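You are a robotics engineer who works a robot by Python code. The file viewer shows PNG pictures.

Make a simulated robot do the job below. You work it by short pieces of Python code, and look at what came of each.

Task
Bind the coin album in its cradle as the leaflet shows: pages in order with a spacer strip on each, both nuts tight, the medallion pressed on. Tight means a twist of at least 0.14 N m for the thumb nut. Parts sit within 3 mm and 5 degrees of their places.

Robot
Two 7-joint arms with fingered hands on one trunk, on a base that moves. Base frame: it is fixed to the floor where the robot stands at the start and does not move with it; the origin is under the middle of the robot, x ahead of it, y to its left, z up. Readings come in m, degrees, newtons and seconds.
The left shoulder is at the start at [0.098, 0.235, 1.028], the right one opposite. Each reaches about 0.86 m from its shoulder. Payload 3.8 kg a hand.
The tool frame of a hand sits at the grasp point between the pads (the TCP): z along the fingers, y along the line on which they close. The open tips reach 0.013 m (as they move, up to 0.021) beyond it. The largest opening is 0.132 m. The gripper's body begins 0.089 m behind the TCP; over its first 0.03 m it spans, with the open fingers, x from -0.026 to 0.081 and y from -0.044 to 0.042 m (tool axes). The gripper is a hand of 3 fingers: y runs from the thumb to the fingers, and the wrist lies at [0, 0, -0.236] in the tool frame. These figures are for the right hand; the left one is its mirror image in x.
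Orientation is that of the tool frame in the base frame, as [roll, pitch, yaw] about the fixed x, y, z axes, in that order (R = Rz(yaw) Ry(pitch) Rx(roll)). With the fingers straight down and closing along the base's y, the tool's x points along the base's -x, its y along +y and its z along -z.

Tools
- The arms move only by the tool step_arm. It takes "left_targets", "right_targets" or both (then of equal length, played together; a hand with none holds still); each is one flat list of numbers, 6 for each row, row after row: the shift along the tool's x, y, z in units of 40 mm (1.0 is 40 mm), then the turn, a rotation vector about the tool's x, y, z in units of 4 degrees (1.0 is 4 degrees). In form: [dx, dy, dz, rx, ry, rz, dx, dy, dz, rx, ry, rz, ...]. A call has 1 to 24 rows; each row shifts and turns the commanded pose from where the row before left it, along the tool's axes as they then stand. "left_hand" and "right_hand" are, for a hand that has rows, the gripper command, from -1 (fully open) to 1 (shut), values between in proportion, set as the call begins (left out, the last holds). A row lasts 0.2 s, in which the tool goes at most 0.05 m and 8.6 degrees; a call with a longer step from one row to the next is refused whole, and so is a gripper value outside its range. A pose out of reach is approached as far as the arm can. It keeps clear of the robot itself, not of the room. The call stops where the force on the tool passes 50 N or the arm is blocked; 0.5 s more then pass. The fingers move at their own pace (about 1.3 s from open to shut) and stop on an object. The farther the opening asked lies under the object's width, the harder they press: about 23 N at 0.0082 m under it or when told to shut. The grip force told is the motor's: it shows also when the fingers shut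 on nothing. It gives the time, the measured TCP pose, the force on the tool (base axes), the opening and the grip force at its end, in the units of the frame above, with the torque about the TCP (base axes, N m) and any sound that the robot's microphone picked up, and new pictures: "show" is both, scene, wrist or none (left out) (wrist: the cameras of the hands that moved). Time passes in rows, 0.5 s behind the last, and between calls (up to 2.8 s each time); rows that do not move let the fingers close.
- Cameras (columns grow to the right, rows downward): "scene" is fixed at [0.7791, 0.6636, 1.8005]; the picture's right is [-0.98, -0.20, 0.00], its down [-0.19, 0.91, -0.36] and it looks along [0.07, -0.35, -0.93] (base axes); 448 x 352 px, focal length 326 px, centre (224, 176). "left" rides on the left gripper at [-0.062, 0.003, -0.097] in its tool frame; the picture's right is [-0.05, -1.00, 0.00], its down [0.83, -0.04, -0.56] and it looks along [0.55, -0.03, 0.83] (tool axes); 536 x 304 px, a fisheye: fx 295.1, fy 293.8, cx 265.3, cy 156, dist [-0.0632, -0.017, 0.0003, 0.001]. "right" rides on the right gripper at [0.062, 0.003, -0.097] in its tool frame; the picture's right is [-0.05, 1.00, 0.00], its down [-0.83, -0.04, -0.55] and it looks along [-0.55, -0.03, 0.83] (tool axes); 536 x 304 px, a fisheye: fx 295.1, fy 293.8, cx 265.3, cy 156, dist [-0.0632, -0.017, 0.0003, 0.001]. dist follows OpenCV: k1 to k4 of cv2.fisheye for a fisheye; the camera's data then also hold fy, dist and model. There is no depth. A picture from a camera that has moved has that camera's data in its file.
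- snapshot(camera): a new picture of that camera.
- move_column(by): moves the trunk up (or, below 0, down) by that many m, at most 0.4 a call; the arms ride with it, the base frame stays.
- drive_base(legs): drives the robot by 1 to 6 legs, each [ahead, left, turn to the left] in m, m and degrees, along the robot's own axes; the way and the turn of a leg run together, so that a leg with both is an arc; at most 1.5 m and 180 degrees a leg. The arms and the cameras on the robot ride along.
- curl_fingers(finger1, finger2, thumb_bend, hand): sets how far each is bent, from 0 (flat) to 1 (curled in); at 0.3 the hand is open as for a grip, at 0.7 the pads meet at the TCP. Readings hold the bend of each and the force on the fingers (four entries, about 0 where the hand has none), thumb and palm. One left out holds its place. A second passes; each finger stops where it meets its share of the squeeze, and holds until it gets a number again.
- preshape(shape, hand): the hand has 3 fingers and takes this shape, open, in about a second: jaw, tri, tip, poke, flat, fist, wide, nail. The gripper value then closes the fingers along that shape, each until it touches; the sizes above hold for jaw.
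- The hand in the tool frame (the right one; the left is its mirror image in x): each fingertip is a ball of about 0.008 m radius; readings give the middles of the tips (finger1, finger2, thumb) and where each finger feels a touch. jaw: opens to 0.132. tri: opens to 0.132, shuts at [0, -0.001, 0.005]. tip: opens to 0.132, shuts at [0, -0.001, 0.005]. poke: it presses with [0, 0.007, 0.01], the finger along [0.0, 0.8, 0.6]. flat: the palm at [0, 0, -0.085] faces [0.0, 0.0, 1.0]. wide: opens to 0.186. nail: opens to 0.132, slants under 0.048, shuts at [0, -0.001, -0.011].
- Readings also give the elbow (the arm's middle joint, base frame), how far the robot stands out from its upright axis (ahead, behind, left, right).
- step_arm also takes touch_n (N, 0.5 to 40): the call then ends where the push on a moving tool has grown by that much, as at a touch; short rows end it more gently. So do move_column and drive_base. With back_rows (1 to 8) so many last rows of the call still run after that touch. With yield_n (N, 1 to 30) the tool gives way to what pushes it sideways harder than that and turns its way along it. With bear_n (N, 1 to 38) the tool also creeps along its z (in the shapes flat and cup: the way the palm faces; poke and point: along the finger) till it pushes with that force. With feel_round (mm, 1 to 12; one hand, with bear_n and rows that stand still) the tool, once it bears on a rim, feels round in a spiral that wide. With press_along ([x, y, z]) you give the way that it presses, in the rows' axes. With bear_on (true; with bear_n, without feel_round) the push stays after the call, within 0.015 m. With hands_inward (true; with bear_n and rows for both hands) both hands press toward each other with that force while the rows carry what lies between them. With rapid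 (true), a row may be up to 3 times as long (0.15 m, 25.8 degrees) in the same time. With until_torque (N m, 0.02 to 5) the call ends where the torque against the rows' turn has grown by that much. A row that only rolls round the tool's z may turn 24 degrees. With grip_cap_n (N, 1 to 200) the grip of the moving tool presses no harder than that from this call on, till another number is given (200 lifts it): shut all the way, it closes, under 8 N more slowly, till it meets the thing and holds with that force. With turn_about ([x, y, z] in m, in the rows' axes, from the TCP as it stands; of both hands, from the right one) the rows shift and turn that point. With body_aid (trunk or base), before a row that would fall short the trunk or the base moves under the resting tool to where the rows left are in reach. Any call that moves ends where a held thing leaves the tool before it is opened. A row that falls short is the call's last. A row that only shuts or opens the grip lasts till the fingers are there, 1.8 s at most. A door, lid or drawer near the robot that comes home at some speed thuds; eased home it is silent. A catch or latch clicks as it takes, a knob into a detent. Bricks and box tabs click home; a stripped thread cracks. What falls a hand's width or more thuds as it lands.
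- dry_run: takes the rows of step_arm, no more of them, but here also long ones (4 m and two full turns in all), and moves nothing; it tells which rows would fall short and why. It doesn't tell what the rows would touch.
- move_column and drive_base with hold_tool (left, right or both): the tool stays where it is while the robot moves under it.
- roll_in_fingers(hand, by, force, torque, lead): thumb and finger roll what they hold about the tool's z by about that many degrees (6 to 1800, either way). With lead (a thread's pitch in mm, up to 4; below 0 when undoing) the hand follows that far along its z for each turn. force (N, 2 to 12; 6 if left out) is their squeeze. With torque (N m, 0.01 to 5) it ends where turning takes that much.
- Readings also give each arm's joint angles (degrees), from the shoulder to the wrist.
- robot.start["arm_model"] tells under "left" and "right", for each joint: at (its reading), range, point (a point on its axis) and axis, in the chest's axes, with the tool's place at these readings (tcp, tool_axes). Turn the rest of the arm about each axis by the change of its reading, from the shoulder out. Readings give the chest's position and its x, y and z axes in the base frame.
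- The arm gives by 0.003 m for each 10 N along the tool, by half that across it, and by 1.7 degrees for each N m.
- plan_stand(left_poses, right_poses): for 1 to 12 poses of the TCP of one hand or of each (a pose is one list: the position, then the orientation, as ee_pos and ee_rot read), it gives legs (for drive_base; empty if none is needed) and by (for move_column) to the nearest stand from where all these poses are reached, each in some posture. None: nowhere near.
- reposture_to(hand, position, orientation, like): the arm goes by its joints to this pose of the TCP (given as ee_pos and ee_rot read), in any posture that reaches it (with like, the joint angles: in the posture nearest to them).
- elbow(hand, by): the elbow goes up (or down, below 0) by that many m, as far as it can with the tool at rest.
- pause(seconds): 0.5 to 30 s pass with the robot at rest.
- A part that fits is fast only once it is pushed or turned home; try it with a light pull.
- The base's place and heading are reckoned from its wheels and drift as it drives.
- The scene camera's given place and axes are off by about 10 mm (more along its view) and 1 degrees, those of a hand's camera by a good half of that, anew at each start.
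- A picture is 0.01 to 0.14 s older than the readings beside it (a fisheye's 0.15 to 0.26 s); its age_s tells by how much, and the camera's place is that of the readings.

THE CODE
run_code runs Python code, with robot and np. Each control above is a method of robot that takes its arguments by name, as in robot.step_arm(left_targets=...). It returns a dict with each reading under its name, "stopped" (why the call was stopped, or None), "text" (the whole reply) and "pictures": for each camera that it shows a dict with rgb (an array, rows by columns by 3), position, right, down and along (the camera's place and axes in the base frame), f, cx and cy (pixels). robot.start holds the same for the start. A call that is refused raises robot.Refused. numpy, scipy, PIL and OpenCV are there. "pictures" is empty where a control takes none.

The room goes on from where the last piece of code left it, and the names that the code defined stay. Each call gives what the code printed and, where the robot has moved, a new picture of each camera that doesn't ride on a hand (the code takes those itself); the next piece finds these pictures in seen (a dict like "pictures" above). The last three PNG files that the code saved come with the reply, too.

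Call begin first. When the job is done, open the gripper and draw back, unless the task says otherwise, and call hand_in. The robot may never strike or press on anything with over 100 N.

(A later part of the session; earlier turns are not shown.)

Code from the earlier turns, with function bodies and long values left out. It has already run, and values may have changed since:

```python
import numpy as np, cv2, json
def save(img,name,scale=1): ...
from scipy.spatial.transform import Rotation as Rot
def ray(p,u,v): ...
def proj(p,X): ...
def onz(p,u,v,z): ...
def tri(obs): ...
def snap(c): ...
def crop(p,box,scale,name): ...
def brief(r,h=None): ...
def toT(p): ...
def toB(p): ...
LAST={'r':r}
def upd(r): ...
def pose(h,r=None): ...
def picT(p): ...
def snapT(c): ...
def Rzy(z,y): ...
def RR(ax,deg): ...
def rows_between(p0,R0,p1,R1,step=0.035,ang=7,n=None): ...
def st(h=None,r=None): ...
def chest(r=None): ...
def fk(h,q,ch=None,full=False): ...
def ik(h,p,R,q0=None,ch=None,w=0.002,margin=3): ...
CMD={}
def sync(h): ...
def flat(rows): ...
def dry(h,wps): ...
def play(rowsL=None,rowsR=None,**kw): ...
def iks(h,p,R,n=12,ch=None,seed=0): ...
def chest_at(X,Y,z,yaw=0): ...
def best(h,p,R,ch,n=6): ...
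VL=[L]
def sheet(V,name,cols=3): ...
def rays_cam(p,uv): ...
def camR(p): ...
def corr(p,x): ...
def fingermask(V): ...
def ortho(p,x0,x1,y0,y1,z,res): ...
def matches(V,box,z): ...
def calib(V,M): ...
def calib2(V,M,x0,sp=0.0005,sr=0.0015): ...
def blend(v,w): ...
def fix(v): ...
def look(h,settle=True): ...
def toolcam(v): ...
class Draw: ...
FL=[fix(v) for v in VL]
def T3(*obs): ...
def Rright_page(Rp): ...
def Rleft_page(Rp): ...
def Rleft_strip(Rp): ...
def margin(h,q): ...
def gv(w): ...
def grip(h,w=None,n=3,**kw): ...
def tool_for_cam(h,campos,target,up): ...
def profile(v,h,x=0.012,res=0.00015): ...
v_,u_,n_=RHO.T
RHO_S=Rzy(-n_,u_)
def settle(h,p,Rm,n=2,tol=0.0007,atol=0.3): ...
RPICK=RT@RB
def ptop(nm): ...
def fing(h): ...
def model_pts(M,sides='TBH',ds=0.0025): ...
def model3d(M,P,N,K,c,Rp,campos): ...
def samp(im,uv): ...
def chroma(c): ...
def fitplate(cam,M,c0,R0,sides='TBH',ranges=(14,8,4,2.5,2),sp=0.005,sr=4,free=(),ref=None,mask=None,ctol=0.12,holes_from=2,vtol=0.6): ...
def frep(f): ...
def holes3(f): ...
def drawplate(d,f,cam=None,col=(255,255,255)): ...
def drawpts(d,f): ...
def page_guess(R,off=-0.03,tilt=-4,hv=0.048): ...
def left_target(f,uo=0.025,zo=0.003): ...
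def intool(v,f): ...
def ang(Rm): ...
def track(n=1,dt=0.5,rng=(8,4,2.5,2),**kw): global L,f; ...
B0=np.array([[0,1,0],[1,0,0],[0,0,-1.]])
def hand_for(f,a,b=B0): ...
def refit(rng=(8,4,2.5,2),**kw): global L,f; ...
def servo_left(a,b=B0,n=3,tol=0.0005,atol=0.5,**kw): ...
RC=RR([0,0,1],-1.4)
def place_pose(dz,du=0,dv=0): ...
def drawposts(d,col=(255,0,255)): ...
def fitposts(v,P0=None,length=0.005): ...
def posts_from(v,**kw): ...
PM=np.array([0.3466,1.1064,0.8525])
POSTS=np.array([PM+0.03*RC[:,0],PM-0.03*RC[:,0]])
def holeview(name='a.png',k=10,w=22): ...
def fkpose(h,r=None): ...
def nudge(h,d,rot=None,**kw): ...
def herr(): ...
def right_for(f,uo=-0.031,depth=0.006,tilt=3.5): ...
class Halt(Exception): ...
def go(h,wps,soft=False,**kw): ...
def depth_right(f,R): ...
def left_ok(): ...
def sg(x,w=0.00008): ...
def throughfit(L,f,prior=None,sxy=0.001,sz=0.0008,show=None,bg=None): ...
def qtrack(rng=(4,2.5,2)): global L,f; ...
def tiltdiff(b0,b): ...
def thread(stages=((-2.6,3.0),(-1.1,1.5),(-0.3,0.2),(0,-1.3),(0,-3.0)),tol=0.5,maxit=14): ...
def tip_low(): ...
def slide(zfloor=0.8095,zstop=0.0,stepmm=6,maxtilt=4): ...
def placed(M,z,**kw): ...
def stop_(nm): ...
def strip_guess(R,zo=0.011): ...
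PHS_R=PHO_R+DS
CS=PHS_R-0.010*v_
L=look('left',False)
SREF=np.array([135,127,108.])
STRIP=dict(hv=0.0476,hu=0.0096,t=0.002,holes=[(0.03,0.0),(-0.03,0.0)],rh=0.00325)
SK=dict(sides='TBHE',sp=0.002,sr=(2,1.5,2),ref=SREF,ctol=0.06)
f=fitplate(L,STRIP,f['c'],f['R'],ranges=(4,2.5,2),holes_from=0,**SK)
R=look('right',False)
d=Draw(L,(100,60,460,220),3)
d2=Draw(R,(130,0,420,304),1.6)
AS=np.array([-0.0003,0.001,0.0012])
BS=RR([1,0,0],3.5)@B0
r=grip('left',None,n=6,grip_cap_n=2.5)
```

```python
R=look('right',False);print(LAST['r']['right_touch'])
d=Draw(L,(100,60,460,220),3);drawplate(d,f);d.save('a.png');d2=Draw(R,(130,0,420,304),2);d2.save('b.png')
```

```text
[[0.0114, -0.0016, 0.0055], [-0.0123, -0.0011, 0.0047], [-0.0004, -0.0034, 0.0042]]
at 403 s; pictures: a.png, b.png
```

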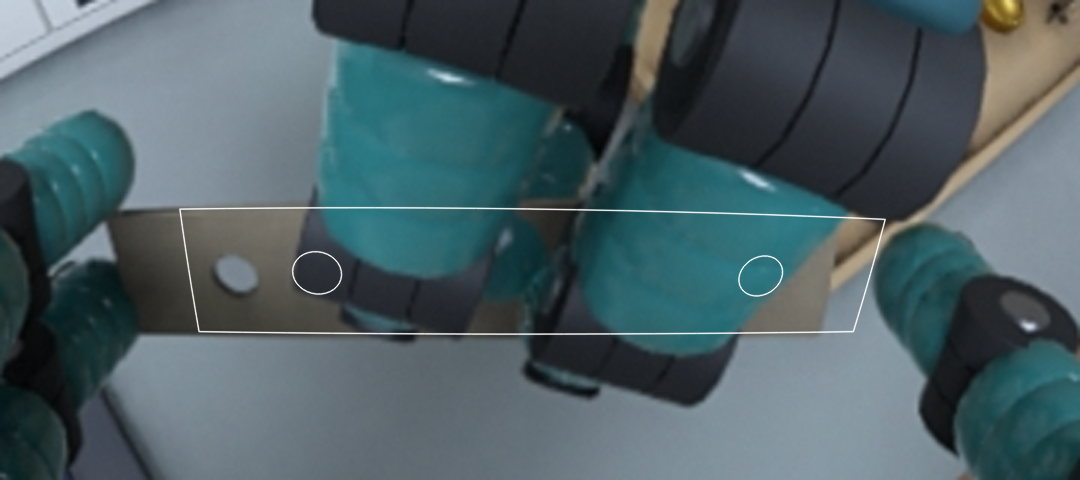

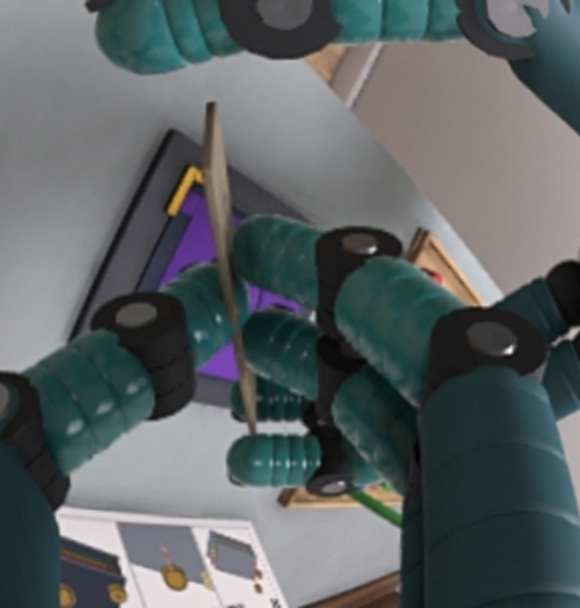

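```python
r=grip('left',0.132,n=3);fing('right')
L=look('left');CMD['left']=L['tool'];go('left',[(L['tool'][0]-0.03*L['tool'][1][:,2],None)],step=0.006)
go('left',[(CS+0.03*n_,RHO_S)],step=0.01,ang=3);fing('right');print(LAST['r']['right_touch'])
R=look('right');L=look('left',False)
d=Draw(L,(150,50,420,180),4.5);d.save('a.png');d2=Draw(R,(130,0,420,304),2);d2.save('b.png')
```

```text
right w 0.0001 gf 3.7 ff [1.2, 1.5, 0.0, 0.0, 2.8, 0.0] tips [[0.0127, 0.0054, 0.0056], [-0.0117, 0.0049, 0.005], [0.0004, -0.0084, 0.0045]] F [ 0.4 -0.1 -0.1]
right w 0.0001 gf 3.7 ff [1.2, 1.4, 0.0, 0.0, 2.6, 0.0] tips [[0.0127, 0.0054, 0.0056], [-0.0113, 0.0058, 0.0055], [0.0003, -0.0069, 0.0033]] F [-0.6  0.6 -0.5]
[[0.0121, -0.0008, 0.0045], [-0.0109, -0.0006, 0.0042], [0.0005, -0.0017, 0.0037]]
at 411 s; pictures: scene, a.png, b.png
```

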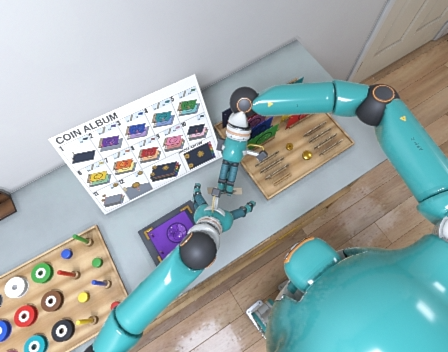

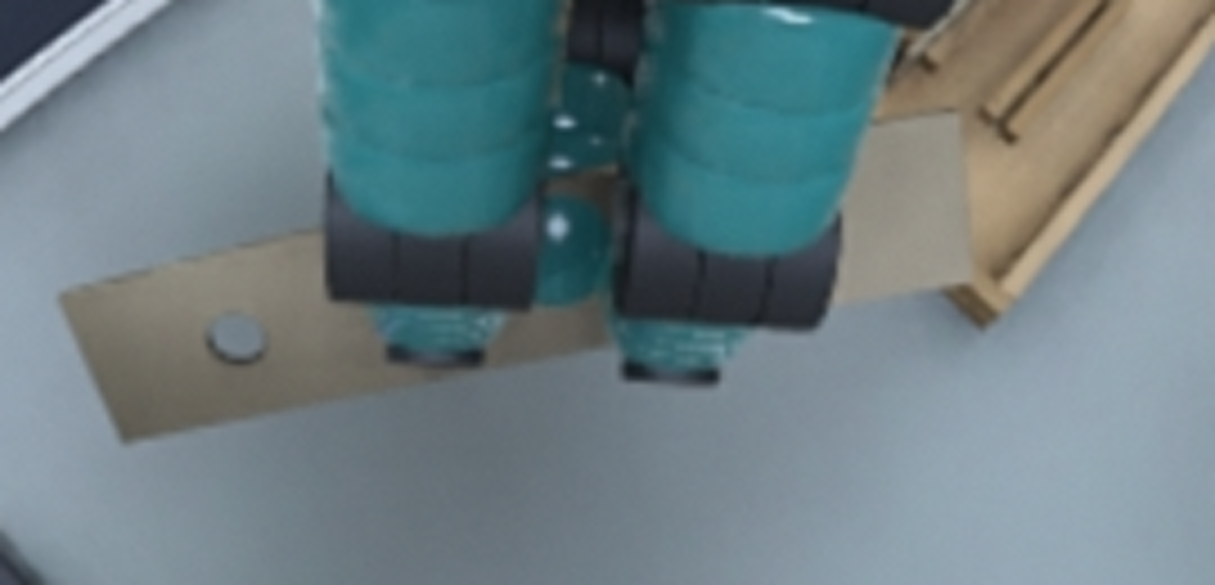

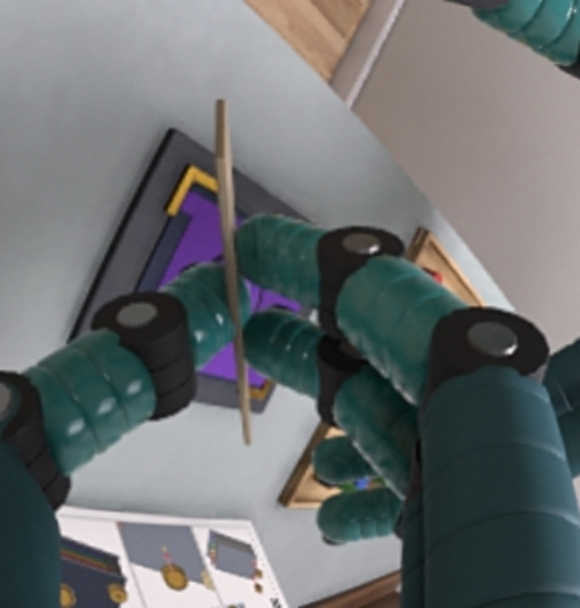

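```python
def onplane(v,uv,p,n):
    o,dd=ray(v,*uv);return o+dd*((p-o)@n)/(dd@n)
P,Rm=R['tool'];cs=[onplane(L,d.inv(*q),P-0.001*Rm[:,1],Rm[:,1]) for q in((60,298),(124,443),(975,282),(953,113))]
vv=(cs[0]+cs[1]-cs[2]-cs[3])/2;print(np.linalg.norm(vv),np.linalg.norm(cs[0]-cs[1]));vv/=np.linalg.norm(vv)
R0=np.column_stack([vv,np.cross(Rm[:,1],vv),Rm[:,1]])
f=fitplate(L,STRIP,np.mean(cs,0),R0,ranges=(5,4,2.5,2),holes_from=1,**SK);frep(f);print(intool(R,f))
def servo_left(a,b=B0,n=3,tol=0.0006,atol=0.7,nmin=50,maxd=0.035,**kw):
    for i in range(n+1):
        if f['n']<nmin or f['n']<0.7*f['tot']: raise Halt('poor fit %d/%d'%(f['n'],f['tot']))
        pt,Rt=hand_for(f,a,b);P,Rm=L['tool'];dist=np.linalg.norm(pt-P)
        if i==n or (dist<tol and np.degrees(Rot.from_matrix(Rt@Rm.T).magnitude())<atol): break
        if dist>maxd: raise Halt('too far %.3f'%dist)
        gain=1.0 if dist>0.002 else 0.6
        CMD['left']=L['tool'];r=go('left',[(P+gain*(pt-P),Rt)],step=0.008,ang=3,touch_n=3,check=False)
        refit(**kw)
    x,y=intool(L,f);print('servo: in hand',(x*1000).round(1),np.degrees(Rot.from_matrix(b.T@y).as_rotvec()).round(1),'inl',f['n'],f['nh'],'rms %.2f'%f['rms'])
AS=np.array([0.002,0.001,0.0008]);BS=RR([0,0,1],-1.2)@RR([1,0,0],3.5)@B0
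servo_left(AS+[0,0,0.025],BS,n=1,rng=(6,4,2.5,2),holes_from=1,**SK)
R=look('right',False);print(intool(R,f))
d=Draw(L,(120,50,420,190),4);drawplate(d,f);drawpts(d,f);d.save('a.png')
```

```text
0.09463318542128402 0.01882701101467927
fit d(mm) [-0.2  0.1 -0.7] deg [-3.3 -0.3 -0.3] extra [] inl 65 / 75 [15, 0] rms 0.27 sd [0.1 0.1 0.1] [0.5 0.4 0.2]
(array([-0.005 , -0.0017,  0.0066]), array([[-0.9626,  0.2702,  0.0201],
       [ 0.0048, -0.0572,  0.9984],
       [ 0.2709,  0.9611,  0.0538]]))
servo: in hand [ 1.8  2.5 25.9] [-0.6  0.5  0.5] inl 52 [9, 0] rms 0.33
(array([-0.0049, -0.0018,  0.0075]), array([[-0.9607,  0.2772,  0.014 ],
       [-0.0054, -0.0691,  0.9976],
       [ 0.2775,  0.9583,  0.0679]]))
at 413 s; pictures: scene, a.png
```

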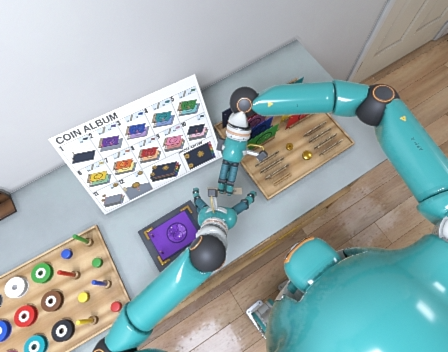

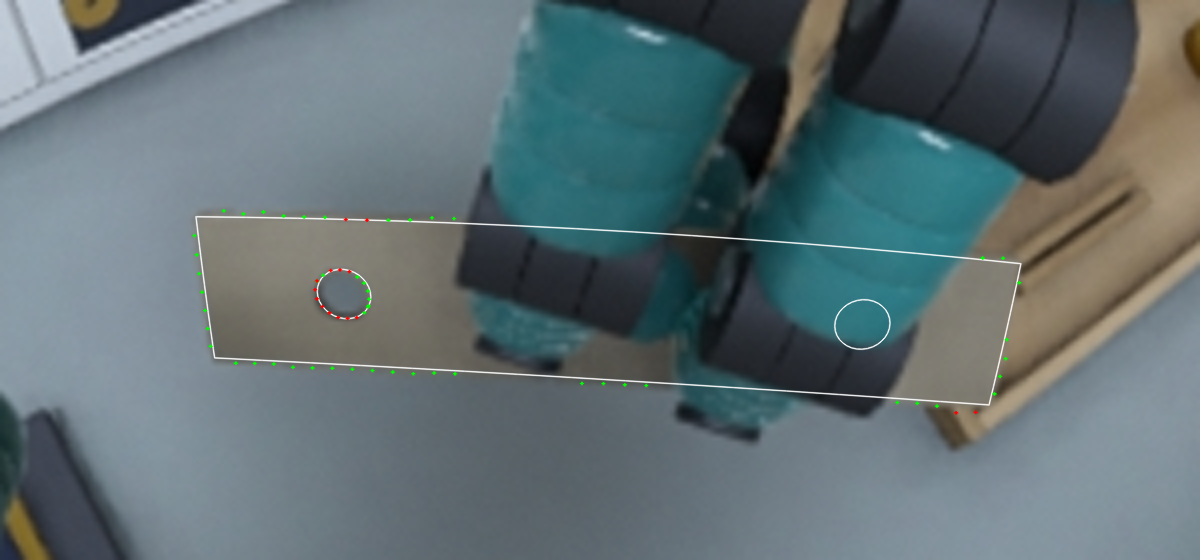

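```python
SK2=dict(sides='TBHE',sp=0.0012,sr=(0.5,0.3,0.4),ref=SREF,ctol=0.06,holes_from=1,rng=(5,3,2))
grip('left',0.116,n=2)
servo_left(AS+[0,0,0.010],BS,n=1,nmin=35,**SK2);servo_left(AS,BS,n=3,nmin=35,**SK2);fing('left');fing('right')
R=look('right',False);print(intool(R,f)[0])
d=Draw(L,(100,60,460,220),3);drawplate(d,f);drawpts(d,f);d.save('a.png');d2=Draw(R,(170,0,380,304),2.4);drawplate(d2,f);d2.save('b.png')
```

```text
servo: in hand [ 2.3  0.2 10.3] [0.1 0.4 0.3] inl 54 [10, 0] rms 0.32
servo: in hand [1.3 0.6 1.6] [0.1 0.2 0.3] inl 56 [19, 0] rms 0.32
left w 0.1152 gf 0.1 ff [0.0, 0.0, 0.0, 0.0, 0.0, 0.0] tips [[-0.0124, 0.0661, 0.0042], [0.0121, 0.0655, 0.0051], [0.0, -0.0675, 0.0033]] F [-0.1  0.1  1. ]
right w 0.0001 gf 3.9 ff [1.3, 1.2, 0.0, 0.0, 2.6, 0.0] tips [[0.0127, 0.0054, 0.0056], [-0.0113, 0.0058, 0.0055], [0.0003, -0.0069, 0.0033]] F [ 0.5 -0.1  0.3]
[-0.0043 -0.0015  0.008 ]
at 420 s; pictures: scene, a.png, b.png
```

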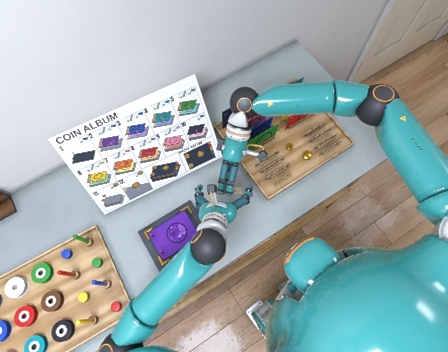

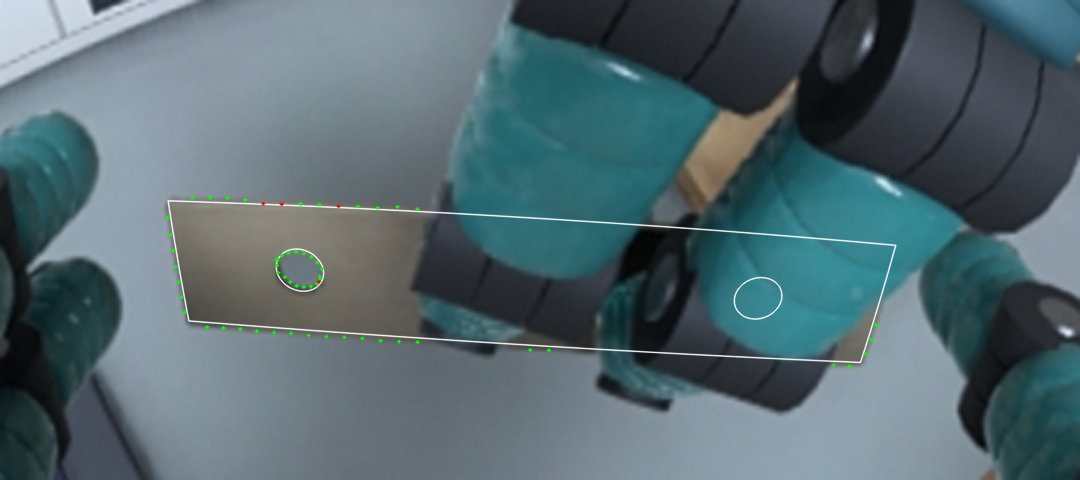

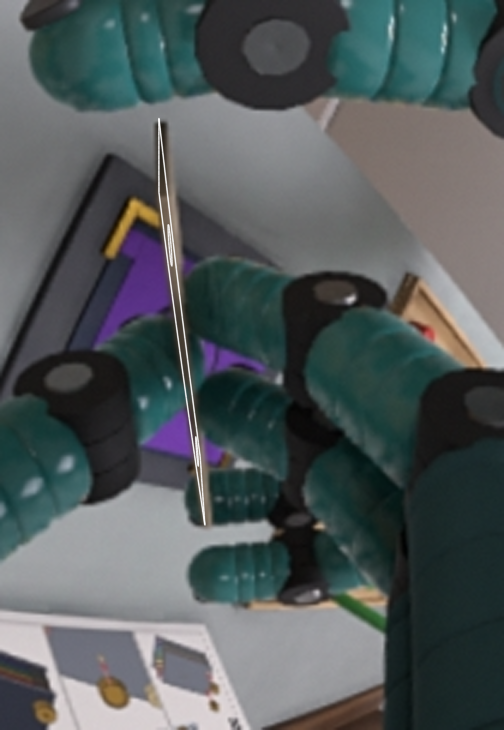

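```python
CMD['left']=L['tool'];nudge('left',L['tool'][1]@np.array([-0.0008,0,0.0006]));refit(**SK2);print(intool(L,f)[0]*1000)
r=grip('left',None,n=6,grip_cap_n=5);fing('left');fing('right');print(r['left_touch'])
for i in range(2):
    upd(robot.pause(seconds=1.0));fing('left');print(LAST['r']['left_touch'])
```

```text
[2.5232 1.4044 1.1703]
left w 0.0759 gf 5.5 ff [0.4, 2.7, 0.0, 0.1, 5.2, 0.0] tips [[-0.012, 0.0414, 0.0051], [0.0123, 0.0472, 0.0057], [-0.0003, -0.0501, 0.0052]] F [-1.9 -1.2  0.8]
right w 0.0001 gf 3.2 ff [1.9, 1.1, 0.0, 0.1, 2.7, 0.0] tips [[0.0121, 0.0061, 0.0055], [-0.0124, 0.0053, 0.005], [0.0003, -0.0069, 0.0033]] F [ 1.   2.2 -0.3]
[[-0.0056, 0.0405, 0.0103], [0.0073, 0.0499, 0.0142], [0.0, -0.0442, -0.0074]]
left w 0.0753 gf 4.6 ff [0.5, 2.8, 0.1, 0.0, 5.3, 0.0] tips [[-0.012, 0.0414, 0.0051], [0.0123, 0.0472, 0.0057], [-0.0003, -0.0501, 0.0052]] F [-2.  -1.8  0.6]
[[-0.0061, 0.0395, 0.0096], [0.0067, 0.0486, 0.0136], [0.0006, -0.0443, -0.0072]]
left w 0.0753 gf 5.0 ff [0.6, 2.9, 0.1, 0.0, 5.5, 0.1] tips [[-0.012, 0.0414, 0.0051], [0.0123, 0.0472, 0.0057], [-0.0003, -0.0501, 0.0052]] F [-1.3 -1.9 -0.2]
[[-0.0061, 0.0405, 0.0109], [0.0065, 0.0487, 0.0141], [0.0002, -0.044, -0.0074]]
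at 426 s; pictures: scene
```

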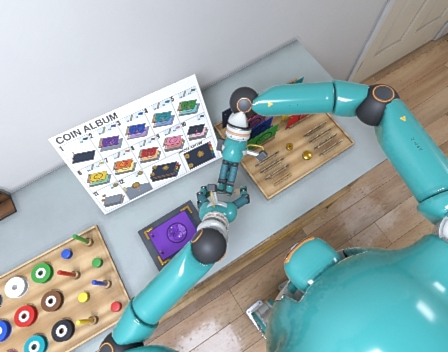

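```python
r=grip('left',0.132,n=4);fing('right')
L=look('left');CMD['left']=L['tool'];go('left',[(L['tool'][0]-0.03*L['tool'][1][:,2],None)],step=0.006)
go('left',[(CS+0.03*n_,RHO_S)],step=0.01,ang=3);fing('right');print(LAST['r']['right_touch'])
R=look('right');L=look('left',False)
d=Draw(L,(150,50,420,180),4.5);d.save('a.png');d2=Draw(R,(130,0,420,304),2)
for t in L['tips']: d2.ball(L['tool'][0]+L['tool'][1]@t,0.008)
d2.save('b.png')
```

```text
right w 0.0001 gf 3.6 ff [1.2, 1.2, 0.0, 0.1, 2.4, 0.1] tips [[0.0122, 0.0057, 0.0045], [-0.0116, 0.0066, 0.005], [0.0003, -0.0069, 0.0033]] F [ 0.4 -0.2  0.1]
right w 0.0001 gf 3.5 ff [1.5, 1.3, 0.0, 0.0, 2.7, 0.0] tips [[0.0122, 0.0057, 0.0045], [-0.0116, 0.0066, 0.005], [0.0003, -0.0069, 0.0033]] F [ 0.2 -0.9 -0.8]
[[0.0106, -0.0008, 0.0035], [-0.0121, -0.0006, 0.0037], [0.0009, -0.0031, 0.0041]]
at 432 s; pictures: scene, a.png, b.png
```

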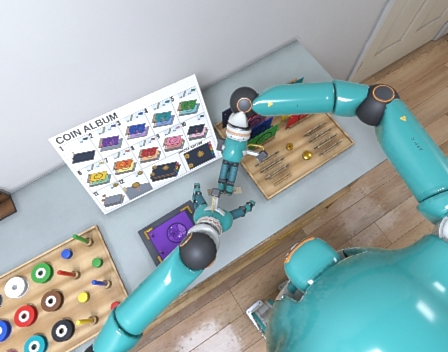

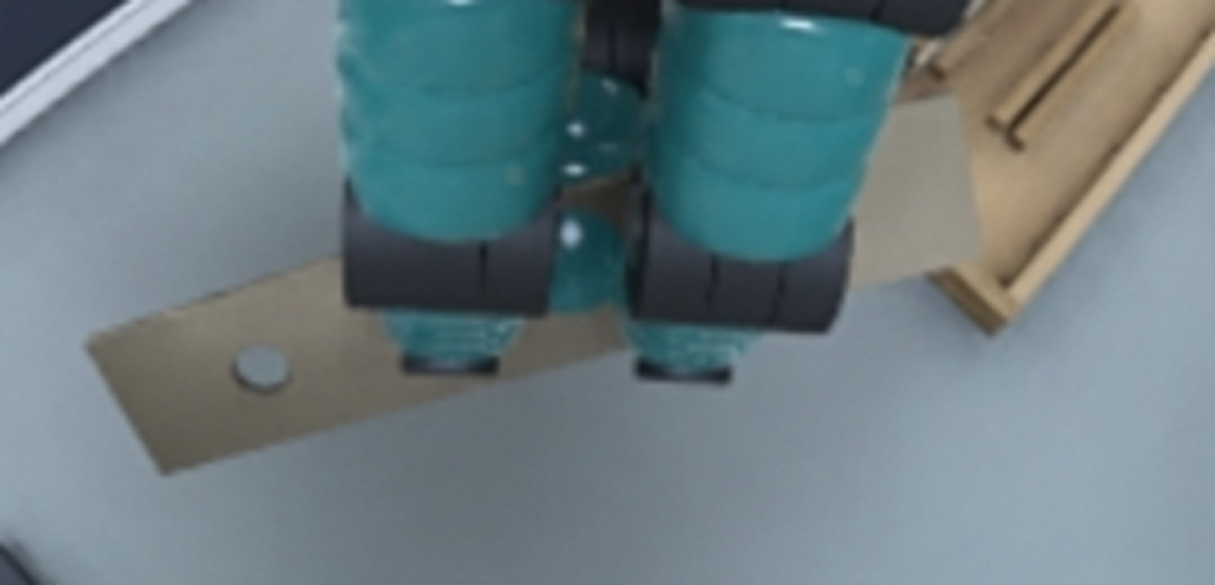

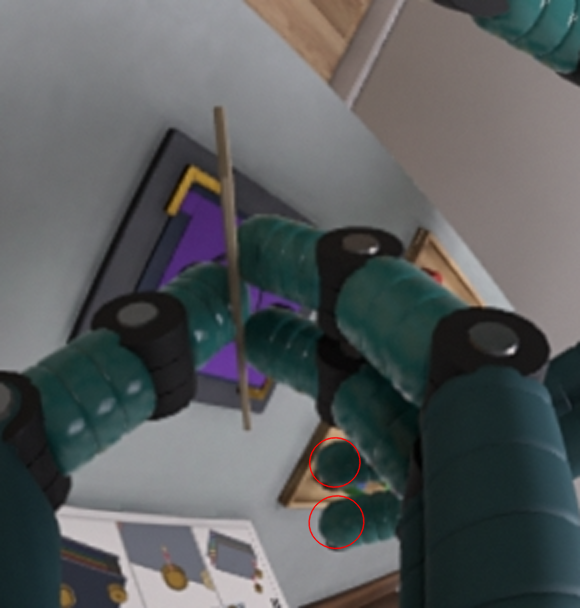

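```python
def strip_from_corners(d,qs):
    P,Rm=R['tool'];cs=[onplane(L,d.inv(*q),P-0.001*Rm[:,1],Rm[:,1]) for q in qs]
    vv=(cs[0]+cs[1]-cs[2]-cs[3])/2;vv/=np.linalg.norm(vv)
    return np.mean(cs,0),np.column_stack([vv,np.cross(Rm[:,1],vv),Rm[:,1]])@RR([1,0,0],-3)
c0,R0=strip_from_corners(d,((86,345),(165,476),(987,257),(954,92)))
f=fitplate(L,STRIP,c0,R0,ranges=(5,4,2.5,2),holes_from=1,**SK);frep(f);print(intool(R,f))
AS=np.array([0.006,0.001,-0.0005]);BS=RR([0,0,1],-7.1)@RR([1,0,0],3)@B0
grip('left',0.116,n=2)
servo_left(AS+[0,0,0.025],BS,n=1,nmin=35,**SK2);servo_left(AS+[0,0,0.010],BS,n=1,nmin=35,**SK2);servo_left(AS,BS,n=3,nmin=35,**SK2)
R=look('right',False);print(intool(R,f)[0]);fing('left')
d=Draw(L,(100,60,460,220),2.6);drawplate(d,f);drawpts(d,f);d.save('a.png');d2=Draw(R,(170,0,380,304),2.4);drawplate(d2,f);d2.save('b.png')
```

```text
fit d(mm) [ 0.6  0.6 -1.6] deg [-3.6  1.1  0.3] extra [] inl 63 / 70 [16, 0] rms 0.27 sd [0.1 0.1 0.2] [0.4 0.5 0.3]
(array([-0.004 , -0.0026,  0.0084]), array([[-0.9316,  0.3627,  0.0233],
       [-0.0201, -0.1155,  0.9931],
       [ 0.3629,  0.9247,  0.1149]]))
servo: in hand [ 5.2  1.4 23.7] [-0.7  1.  -2.5] inl 55 [10, 0] rms 0.29
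servo: in hand [6.5 0.4 9.4] [ 0.2  0.7 -0.3] inl 54 [16, 0] rms 0.26
servo: in hand [ 5.5  1.1 -0.3] [ 0.   1.  -2.2] inl 43 [14, 0] rms 0.32
[-0.0043 -0.0025  0.0069]
left w 0.1151 gf 0.1 ff [0.0, 0.1, 0.1, 0.0, 0.0, 0.1] tips [[-0.0124, 0.0664, 0.0057], [0.0117, 0.0655, 0.0056], [0.0006, -0.068, 0.0036]] F [ 0.  -0.3  0.4]
at 440 s; pictures: scene, a.png, b.png
```

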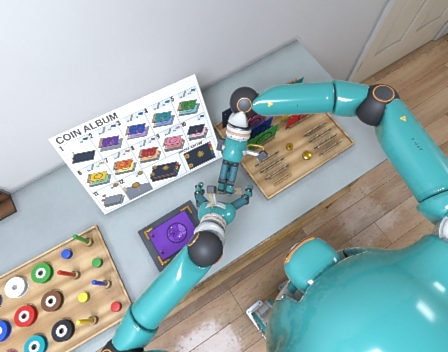

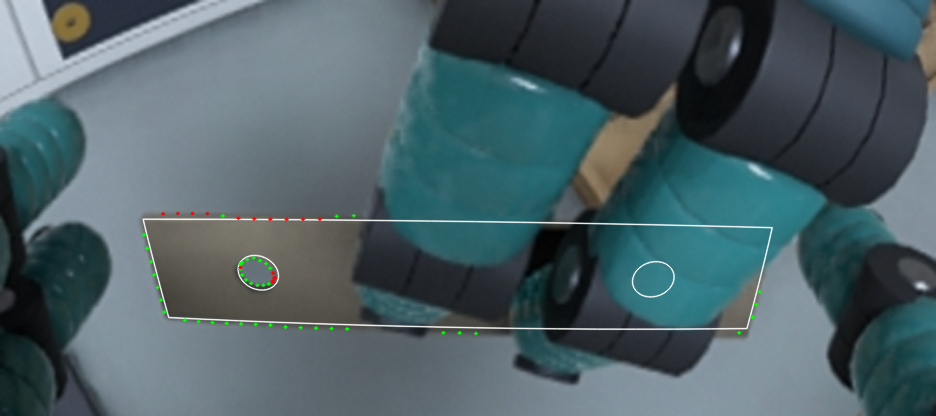

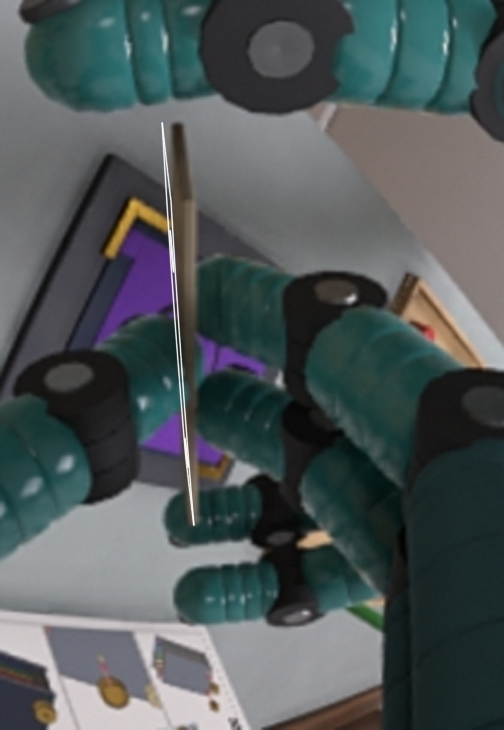

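```python
r=grip('left',None,n=6,grip_cap_n=4);fing('left');fing('right');print(r['left_touch'])
for i in range(2):
    upd(robot.pause(seconds=1.0));fing('left');print(LAST['r']['left_touch'])
R=look('right');L=look('left',False)
d=Draw(L,(100,60,460,220),2.6);d.save('a.png');d2=Draw(R,(170,0,380,304),2);d2.save('b.png')
```

```text
left w 0.0746 gf 0.1 ff [0.1, 0.0, 0.0, 0.0, 0.2, 0.0] tips [[-0.0121, 0.0263, 0.0051], [0.0123, 0.0565, 0.0052], [-0.0007, -0.0555, 0.0036]] F [-0.1 -0.1  0.3]
right w 0.0001 gf 3.5 ff [1.2, 1.5, 0.0, 0.0, 2.7, 0.0] tips [[0.0124, 0.0059, 0.0059], [-0.0113, 0.0045, 0.0047], [0.0003, -0.0069, 0.0033]] F [ 1.2 -0.6  0.3]
Traceback (most recent call last):
  File "code82", line 2, in <module>
    r=grip('left',None,n=6,grip_cap_n=4);fing('left');fing('right');print(r['left_touch'])
                                                                          ~^^^^^^^^^^^^^^
KeyError: 'left_touch'
at 443 s; pictures: scene
```

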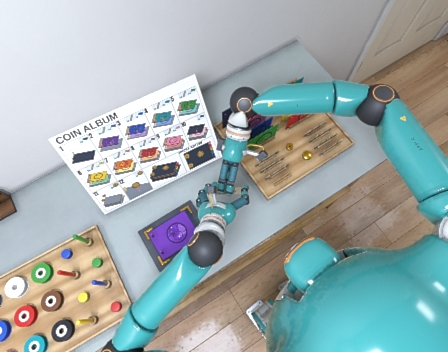

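```python
print(r['left_bend'])
r=upd(robot.curl_fingers(hand='left',finger1=0.33));fing('left');fing('right');print(r['left_bend'],r.get('left_touch'),r.get('right_touch'))
R=look('right');L=look('left',False);fing('left')
d=Draw(L,(100,60,460,220),2.6);d.save('a.png');d2=Draw(R,(170,0,380,304),2);d2.save('b.png')
```

```text
[0.59, 0.4, 0.45]
left w 0.0543 gf 3.4 ff [0.0, 2.6, 0.0, 0.0, 4.7, 0.0] tips [[-0.0123, 0.017, 0.0085], [0.0116, 0.0557, 0.005], [-0.0001, -0.0514, 0.004]] F [-1.2 -1.5 -0.5]
right w 0.0001 gf 3.3 ff [1.7, 1.4, 0.0, 0.0, 2.4, 0.0] tips [[0.0114, 0.0071, 0.0049], [-0.0113, 0.0045, 0.0047], [0.0003, -0.0069, 0.0033]] F [ 1.2  2.6 -0.1]
[0.64, 0.41, 0.47] [None, [0.0111, 0.05, 0.0041], [0.0007, -0.0447, -0.0037]] [[0.0122, -0.0001, 0.0034], [-0.0109, -0.0006, 0.0039], [-0.0006, -0.0029, 0.0042]]
left w 0.0554 gf 3.2 ff [0.0, 2.4, 0.1, 0.0, 4.8, 0.0] tips [[-0.0122, 0.0184, 0.0081], [0.0116, 0.0557, 0.005], [-0.0001, -0.0514, 0.004]] F [-1.2 -2.2 -0.2]
at 446 s; pictures: scene, a.png, b.png
```

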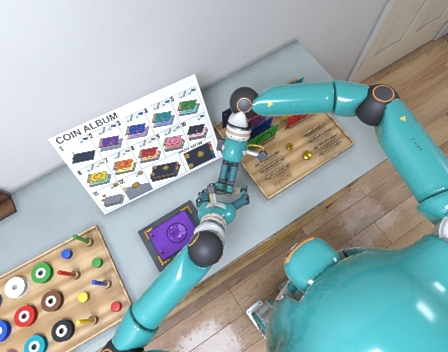

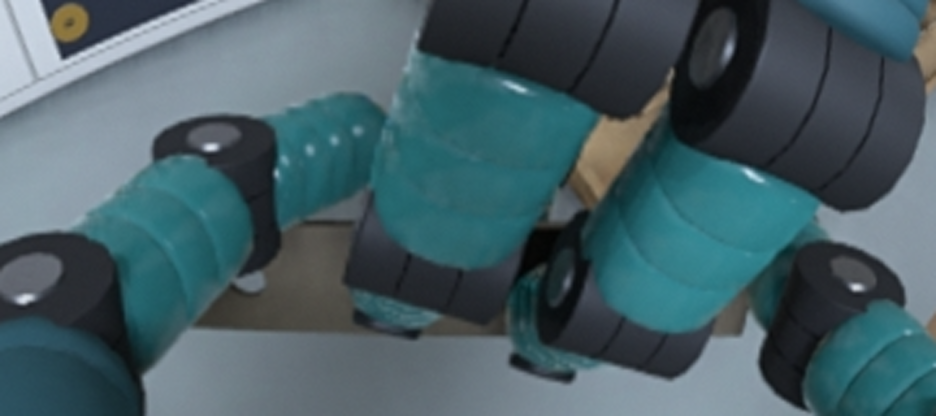

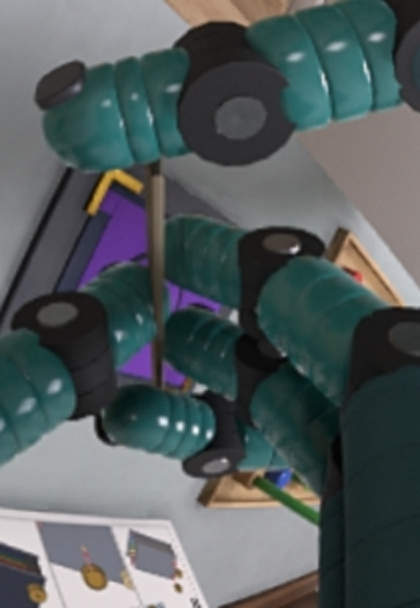

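```python
for i in range(4):
    r=upd(robot.curl_fingers(hand='left',finger1=0.33)) if i==2 else upd(robot.pause(seconds=1.0))
    fing('left');print(r['left_bend'],r.get('left_touch'))
fing('right')
```

```text
left w 0.0554 gf 3.0 ff [0.1, 2.4, 0.1, 0.0, 4.7, 0.0] tips [[-0.0122, 0.0184, 0.0081], [0.0116, 0.0557, 0.005], [-0.0001, -0.0514, 0.004]] F [-1.  -2.  -0.4]
[0.63, 0.41, 0.47] [None, [0.0108, 0.0498, 0.0033], [0.0015, -0.0459, -0.005]]
left w 0.0554 gf 3.4 ff [0.0, 2.5, 0.0, 0.1, 4.8, 0.0] tips [[-0.0122, 0.0184, 0.0081], [0.0116, 0.0557, 0.005], [-0.0001, -0.0514, 0.004]] F [-0.8 -2.1  1.2]
[0.63, 0.41, 0.47] [None, [0.0115, 0.0502, 0.0038], [0.0014, -0.0447, -0.0041]]
left w 0.0651 gf 2.9 ff [0.0, 2.3, 0.0, 0.0, 4.1, 0.0] tips [[-0.0126, 0.0271, 0.0101], [0.0116, 0.0557, 0.005], [0.0, -0.0527, 0.0021]] F [-0.8 -2.2 -0.4]
[0.57, 0.41, 0.47] [None, [0.0114, 0.0497, 0.0038], [0.0007, -0.0452, -0.0042]]
left w 0.0655 gf 3.2 ff [0.1, 2.4, 0.0, 0.1, 4.1, 0.1] tips [[-0.0122, 0.0279, 0.009], [0.0116, 0.0557, 0.005], [0.0, -0.0527, 0.0021]] F [-1.  -2.6 -0.2]
[0.57, 0.41, 0.47] [None, [0.0114, 0.051, 0.0043], [0.0008, -0.0449, -0.0039]]
right w 0.0001 gf 3.1 ff [1.8, 1.4, 0.1, 0.1, 2.4, 0.0] tips [[0.0117, 0.0065, 0.0055], [-0.0121, 0.0046, 0.005], [0.0003, -0.0069, 0.0033]] F [0.6 2.1 0.8]
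at 451 s; pictures: scene
```

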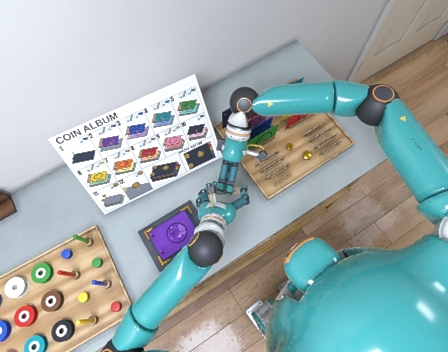

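```python
for i in range(5):
    r=upd(robot.curl_fingers(hand='left',finger1=0.35));print(r['left_bend'],r['left_finger forces'],r.get('left_touch'))
    if r['left_bend'][0]<0.38: break
fing('left');fing('right')
```

```text
[0.52, 0.41, 0.47] [0.1, 2.3, 0.1, 0.1, 4.2, 0.0] [None, [0.0119, 0.0496, 0.0041], [0.0007, -0.045, -0.0035]]
[0.46, 0.41, 0.45] [0.1, 2.3, 0.0, 0.0, 4.0, 0.0] [None, [0.0107, 0.0497, 0.0036], [0.0003, -0.0449, -0.0041]]
[0.42, 0.41, 0.43] [0.1, 2.2, 0.1, 0.0, 3.9, 0.1] [None, [0.011, 0.0505, 0.0031], [-0.0006, -0.0444, -0.0041]]
[0.38, 0.41, 0.42] [0.0, 2.0, 0.0, 0.0, 3.4, 0.1] [None, [0.0113, 0.0503, 0.0045], [0.0009, -0.0452, -0.0047]]
[0.37, 0.41, 0.42] [0.1, 2.0, 0.1, 0.0, 3.4, 0.0] [None, [0.0115, 0.0498, 0.0041], [0.0009, -0.0455, -0.0049]]
left w 0.0988 gf 2.9 ff [0.1, 2.0, 0.1, 0.0, 3.4, 0.0] tips [[-0.0122, 0.0627, 0.0049], [0.0116, 0.0557, 0.005], [-0.0005, -0.0515, 0.0031]] F [ 0.7 -1.8  0.3]
right w 0.0001 gf 3.6 ff [1.7, 1.9, 0.0, 0.0, 2.3, 0.0] tips [[0.0117, 0.0065, 0.0055], [-0.0121, 0.0046, 0.005], [0.0003, -0.0069, 0.0033]] F [0.2 1.6 0.6]
at 455 s; pictures: scene
```

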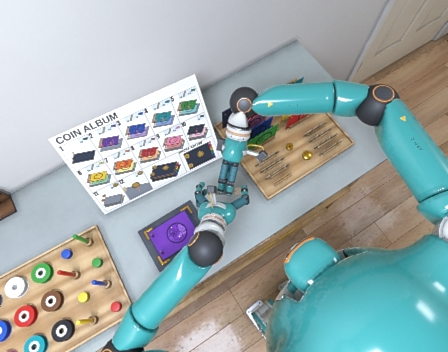

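```python
r=grip('right',0.009,n=4);fing('right');fing('left');print(r.get('left_touch'))
ims=[]
for i in range(3):
    upd(robot.pause(seconds=1.0));R=look('right');print(LAST['r']['left_finger forces'],LAST['r'].get('left_touch'),LAST['r']['right_finger forces']);ims.append(Draw(R,(170,0,330,260),2.4).im)
save(np.hstack(ims),'a.png')
```

```text
right w 0.0079 gf 0.1 ff [0.0, 0.0, 0.0, 0.0, 0.0, 0.0] tips [[0.0124, 0.012, 0.0055], [-0.0126, 0.0119, 0.0046], [0.0003, -0.0132, 0.0047]] F [-0.3 -0.1  0.1]
left w 0.0979 gf 2.7 ff [0.1, 2.3, 0.0, 0.0, 2.3, 0.1] tips [[-0.0122, 0.0627, 0.0049], [0.0116, 0.0557, 0.005], [0.0004, -0.0502, 0.003]] F [ 0.8  0.  -0.1]
[None, [0.0107, 0.049, 0.0044], [0.0008, -0.0449, -0.0073]]
[0.0, 2.3, 0.0, 0.0, 2.1, 0.0] [None, [0.0108, 0.0496, 0.004], [0.0009, -0.0445, -0.0078]] [0.1, 0.0, 0.0, 0.0, 0.0, 0.0]
[0.1, 2.3, 0.1, 0.0, 2.1, 0.0] [None, [0.0106, 0.0502, 0.0041], [0.001, -0.0453, -0.0082]] [0.0, 0.1, 0.0, 0.0, 0.1, 0.0]
[0.0, 2.3, 0.0, 0.0, 2.3, 0.0] [None, [0.011, 0.0496, 0.0043], [0.0009, -0.0443, -0.0077]] [0.0, 0.0, 0.0, 0.0, 0.0, 0.0]
at 461 s; pictures: scene, a.png
```

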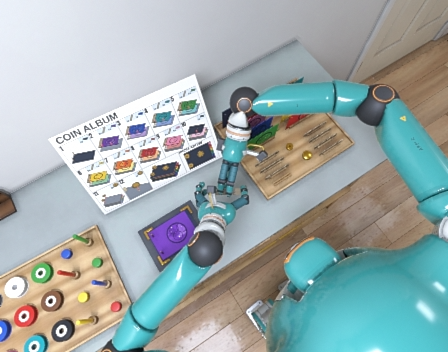

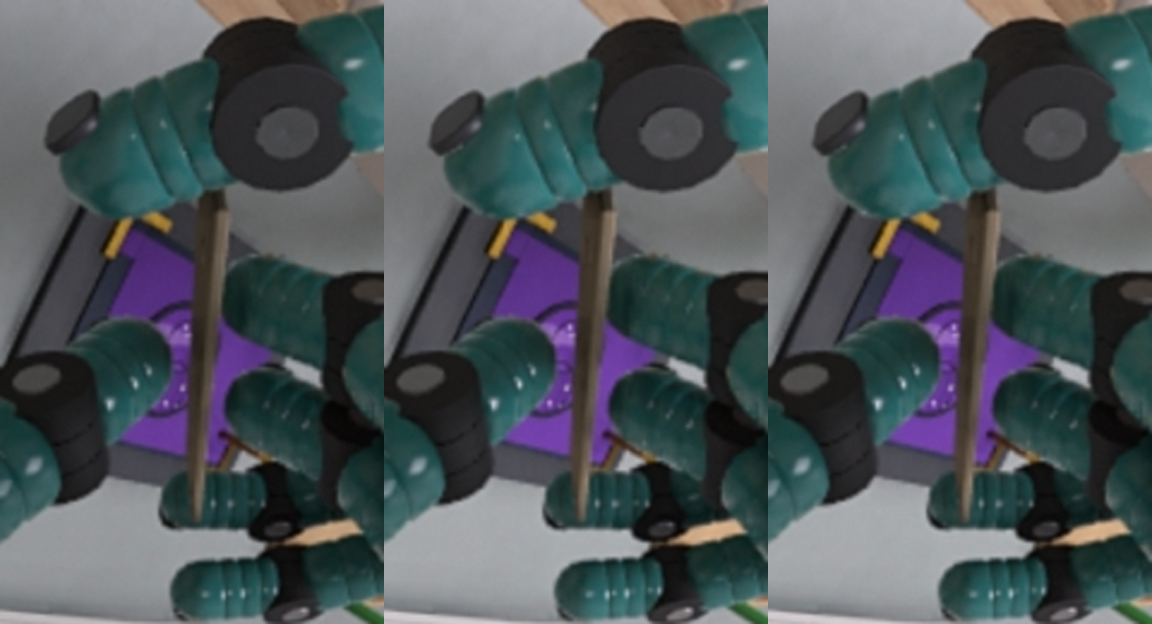

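```python
r=grip('right',0.028,n=6,grip_cap_n=200);upd(robot.pause(seconds=1.0));fing('right');print(LAST['r']['left_finger forces'],LAST['r'].get('left_touch'))
t=LAST['r']['left_touch'];assert t[1] and t[2] and t[1][2]<0.007 and t[2][2]>-0.014
go('right',[(PHS_R+0.05*v_,None)],step=0.015);print(LAST['r']['left_finger forces'],LAST['r'].get('left_touch'))
def strip_from_touch():
    P,Rm=L['tool'];t=LAST['r']['left_touch'];a=np.array(t[1]);b=np.array(t[2]);vv=(a-b)/np.linalg.norm(a-b);uu=np.array([1.,0,0]);uu-=vv*(uu@vv);uu/=np.linalg.norm(uu)
    return P+Rm@((a+b)/2),Rm@np.column_stack([vv,uu,np.cross(vv,uu)])
L=look('left');c0,R0=strip_from_touch()
f=fitplate(L,STRIP,c0,R0,ranges=(8,5,3,2),holes_from=1,**{**SK,'sr':(6,1.5,2)});frep(f);a,b=intool(L,f);print(a*1000,ang(b))
d=Draw(L,(100,60,460,220),3.4);drawplate(d,f);drawpts(d,f);d.save('a.png')
```

```text
right w 0.028 gf 0.0 ff [0.0, 0.0, 0.0, 0.1, 0.0, 0.0] tips [[0.012, 0.0218, 0.0061], [-0.0119, 0.0218, 0.0049], [0.0002, -0.0234, 0.0041]] F [ 0.8 -0.5 -0.6]
[0.0, 2.2, 0.1, 0.0, 2.2, 0.1] [None, [0.0112, 0.0503, 0.0038], [0.001, -0.0455, -0.0084]]
[0.1, 2.2, 0.0, 0.0, 2.2, 0.1] [None, [0.0109, 0.0496, 0.0037], [0.0011, -0.0445, -0.0079]]
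fit d(mm) [ 0.4 -0.4  1.1] deg [-0.5  1.   0.5] extra [] inl 102 / 126 [15, 12] rms 0.33 sd [0.1 0.1 0.1] [0.2 0.2 0.2]
[ 6.2755  3.0588 -3.0671] [-0.1  8.2  6.6]
at 466 s; pictures: scene, a.png
```

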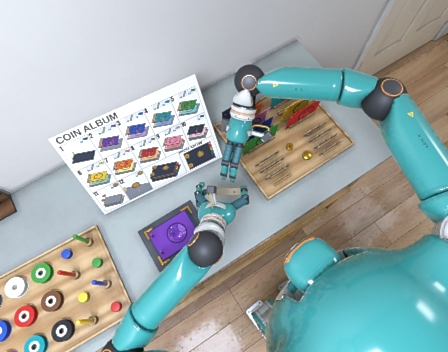

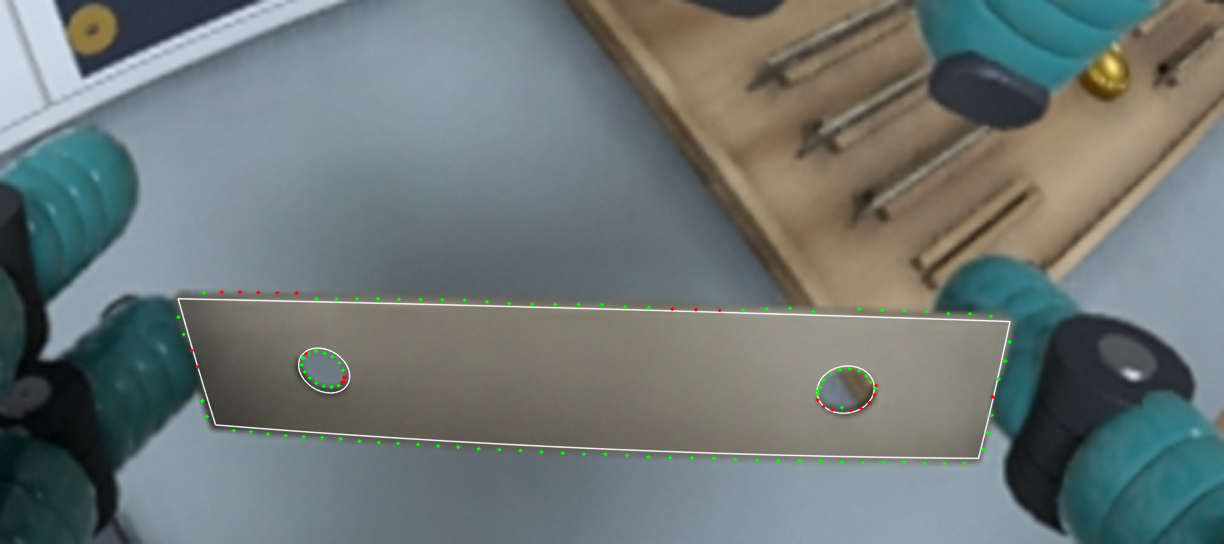

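```python
CR=dict(hv=0.0712,hu=0.0937,t=0.005,holes=[],rh=0.001)
cc=np.array([0.3462,1.0462,0.8060]);res_=[]
for v in FL[1:]:
    g=fitplate(v,CR,cc,RC,sides='TBHE',ranges=(6,4,2.5,2),sp=(0.002,0.002,0.0007),sr=(0.2,0.2,0.5),free=('hv','hu'),ref=np.array([85,90,110.]),ctol=0.1,mask=fingermask(VL))
    print((g['x'][:3]*1000).round(1),np.degrees(g['x'][3:6]).round(2),(g['x'][6:]*1000).round(1),g['n'],g['tot'],round(g['rms'],2));res_.append(g['x'])
xm=np.median(res_,0);CR['hv']+=xm[6];CR['hu']+=xm[7];CRC=cc+RC@xm[:3];CRR=RC@Rot.from_rotvec(xm[3:6]).as_matrix();print(CR,CRC)
FMASK=fingermask(VL)
def cradle_posts(v,mask=None):
    g=fitplate(v,CR,CRC,CRR,sides='TBHE',ranges=(5,3,2),sp=0.0007,sr=0.15,ref=np.array([85,90,110.]),ctol=0.1,mask=mask)
    return g['c']+(POSTS-CRC)@CRR@g['R'].T,g
for v in [FL[1],FL[5],FL[8],FL[9]]:
    Pq,g=cradle_posts(v,FMASK);Q=posts_from(v)[0];Pz=np.array([onz(v,*proj(v,p),PM[2]) for p in Pq]);print('tips - predicted',((Q-Pz)*1000).round(1).tolist())
go('right',[([0.40,0.62,1.05],RPICK)],step=0.03)
f['kw']={**SK,'sp':0.001,'sr':(2,1,1)};qtrack()
CMD['left']=L['tool']
p1,R1=place_pose(0.07,-0.04);p2,_=place_pose(0.02,-0.012)
go('left',[(p1,R1),(p2,R1)],step=0.015,ang=3);a,b=qtrack((8,5,3,2));print(a*1000,ang(b),LAST['r'].get('left_touch'));frep(f)
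Pq,g=cradle_posts(L);frep(g);print((Pq-POSTS)*1000)
d=Draw(L,(80,20,460,260),3.2);drawplate(d,f);drawpts(d,f);drawpts(d,g);drawposts(d);d.save('a.png')
```

```text
[-1.  0.  0.] [-0.15 -0.05 -0.11] [0.2 0. ] 185 185 0.11
[-1.2 -0.5  0.1] [-0.28 -0.05  0.01] [0.6 1.8] 196 199 0.16
[-0.1 -0.3  0. ] [ 0.16  0.08 -0.05] [0.4 0.7] 193 193 0.13
[-1.7  0.2 -0. ] [-0.15  0.07 -0.07] [0.3 0.2] 153 153 0.11
[-1.3  0.2  0.1] [-0.39 -0.2  -0.19] [0.3 0.2] 186 186 0.09
[-0.8  0.6  0.1] [ 0.16  0.24 -0.02] [0.6 0.6] 191 191 0.16
[-1.4  0.1 -0. ] [-0.04 -0.   -0.11] [0.3 0.1] 170 170 0.12
[-0.5  0.2  0. ] [ 0.04 -0.07 -0.07] [0.1 0.2] 149 149 0.12
[-0.3 -1.   0. ] [-0.24 -0.22 -0.05] [0.4 1.6] 243 254 0.19
{'hv': np.float64(0.07148484958986065), 'hu': np.float64(0.09388611405775694), 't': 0.005, 'holes': [], 'rh': 0.001} [0.3452 1.0463 0.806 ]
tips - predicted [[0.1, 0.3, 0.0], [0.1, 0.5, 0.0]]
tips - predicted [[0.1, -0.8, 0.0], [0.3, -1.1, 0.0]]
tips - predicted [[-0.2, 0.6, 0.0], [-0.2, 0.4, 0.0]]
tips - predicted [[0.1, 0.6, 0.0], [0.9, 1.1, 0.0]]
[ 6.7094  3.1412 -3.0659] [-2.3  8.6  6.8] [None, [0.0114, 0.0498, 0.004], [0.001, -0.0456, -0.0085]]
fit d(mm) [ 0.1  0.4 -0. ] deg [-2.2  0.4  0. ] extra [] inl 73 / 91 [15, 11] rms 0.30 sd [0.  0.1 0.1] [0.5 0.2 0.2]
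fit d(mm) [-0.8  0.3 -0.4] deg [ 0.2 -0.  -0.1] extra [] inl 79 / 79 [] rms 0.14 sd [0.1 0.1 0.1] [0.1 0.1 0.1]
[[-0.6919  0.0647 -0.1434]
 [-0.6892  0.1735 -0.1666]]
at 476 s; pictures: scene, a.png
```

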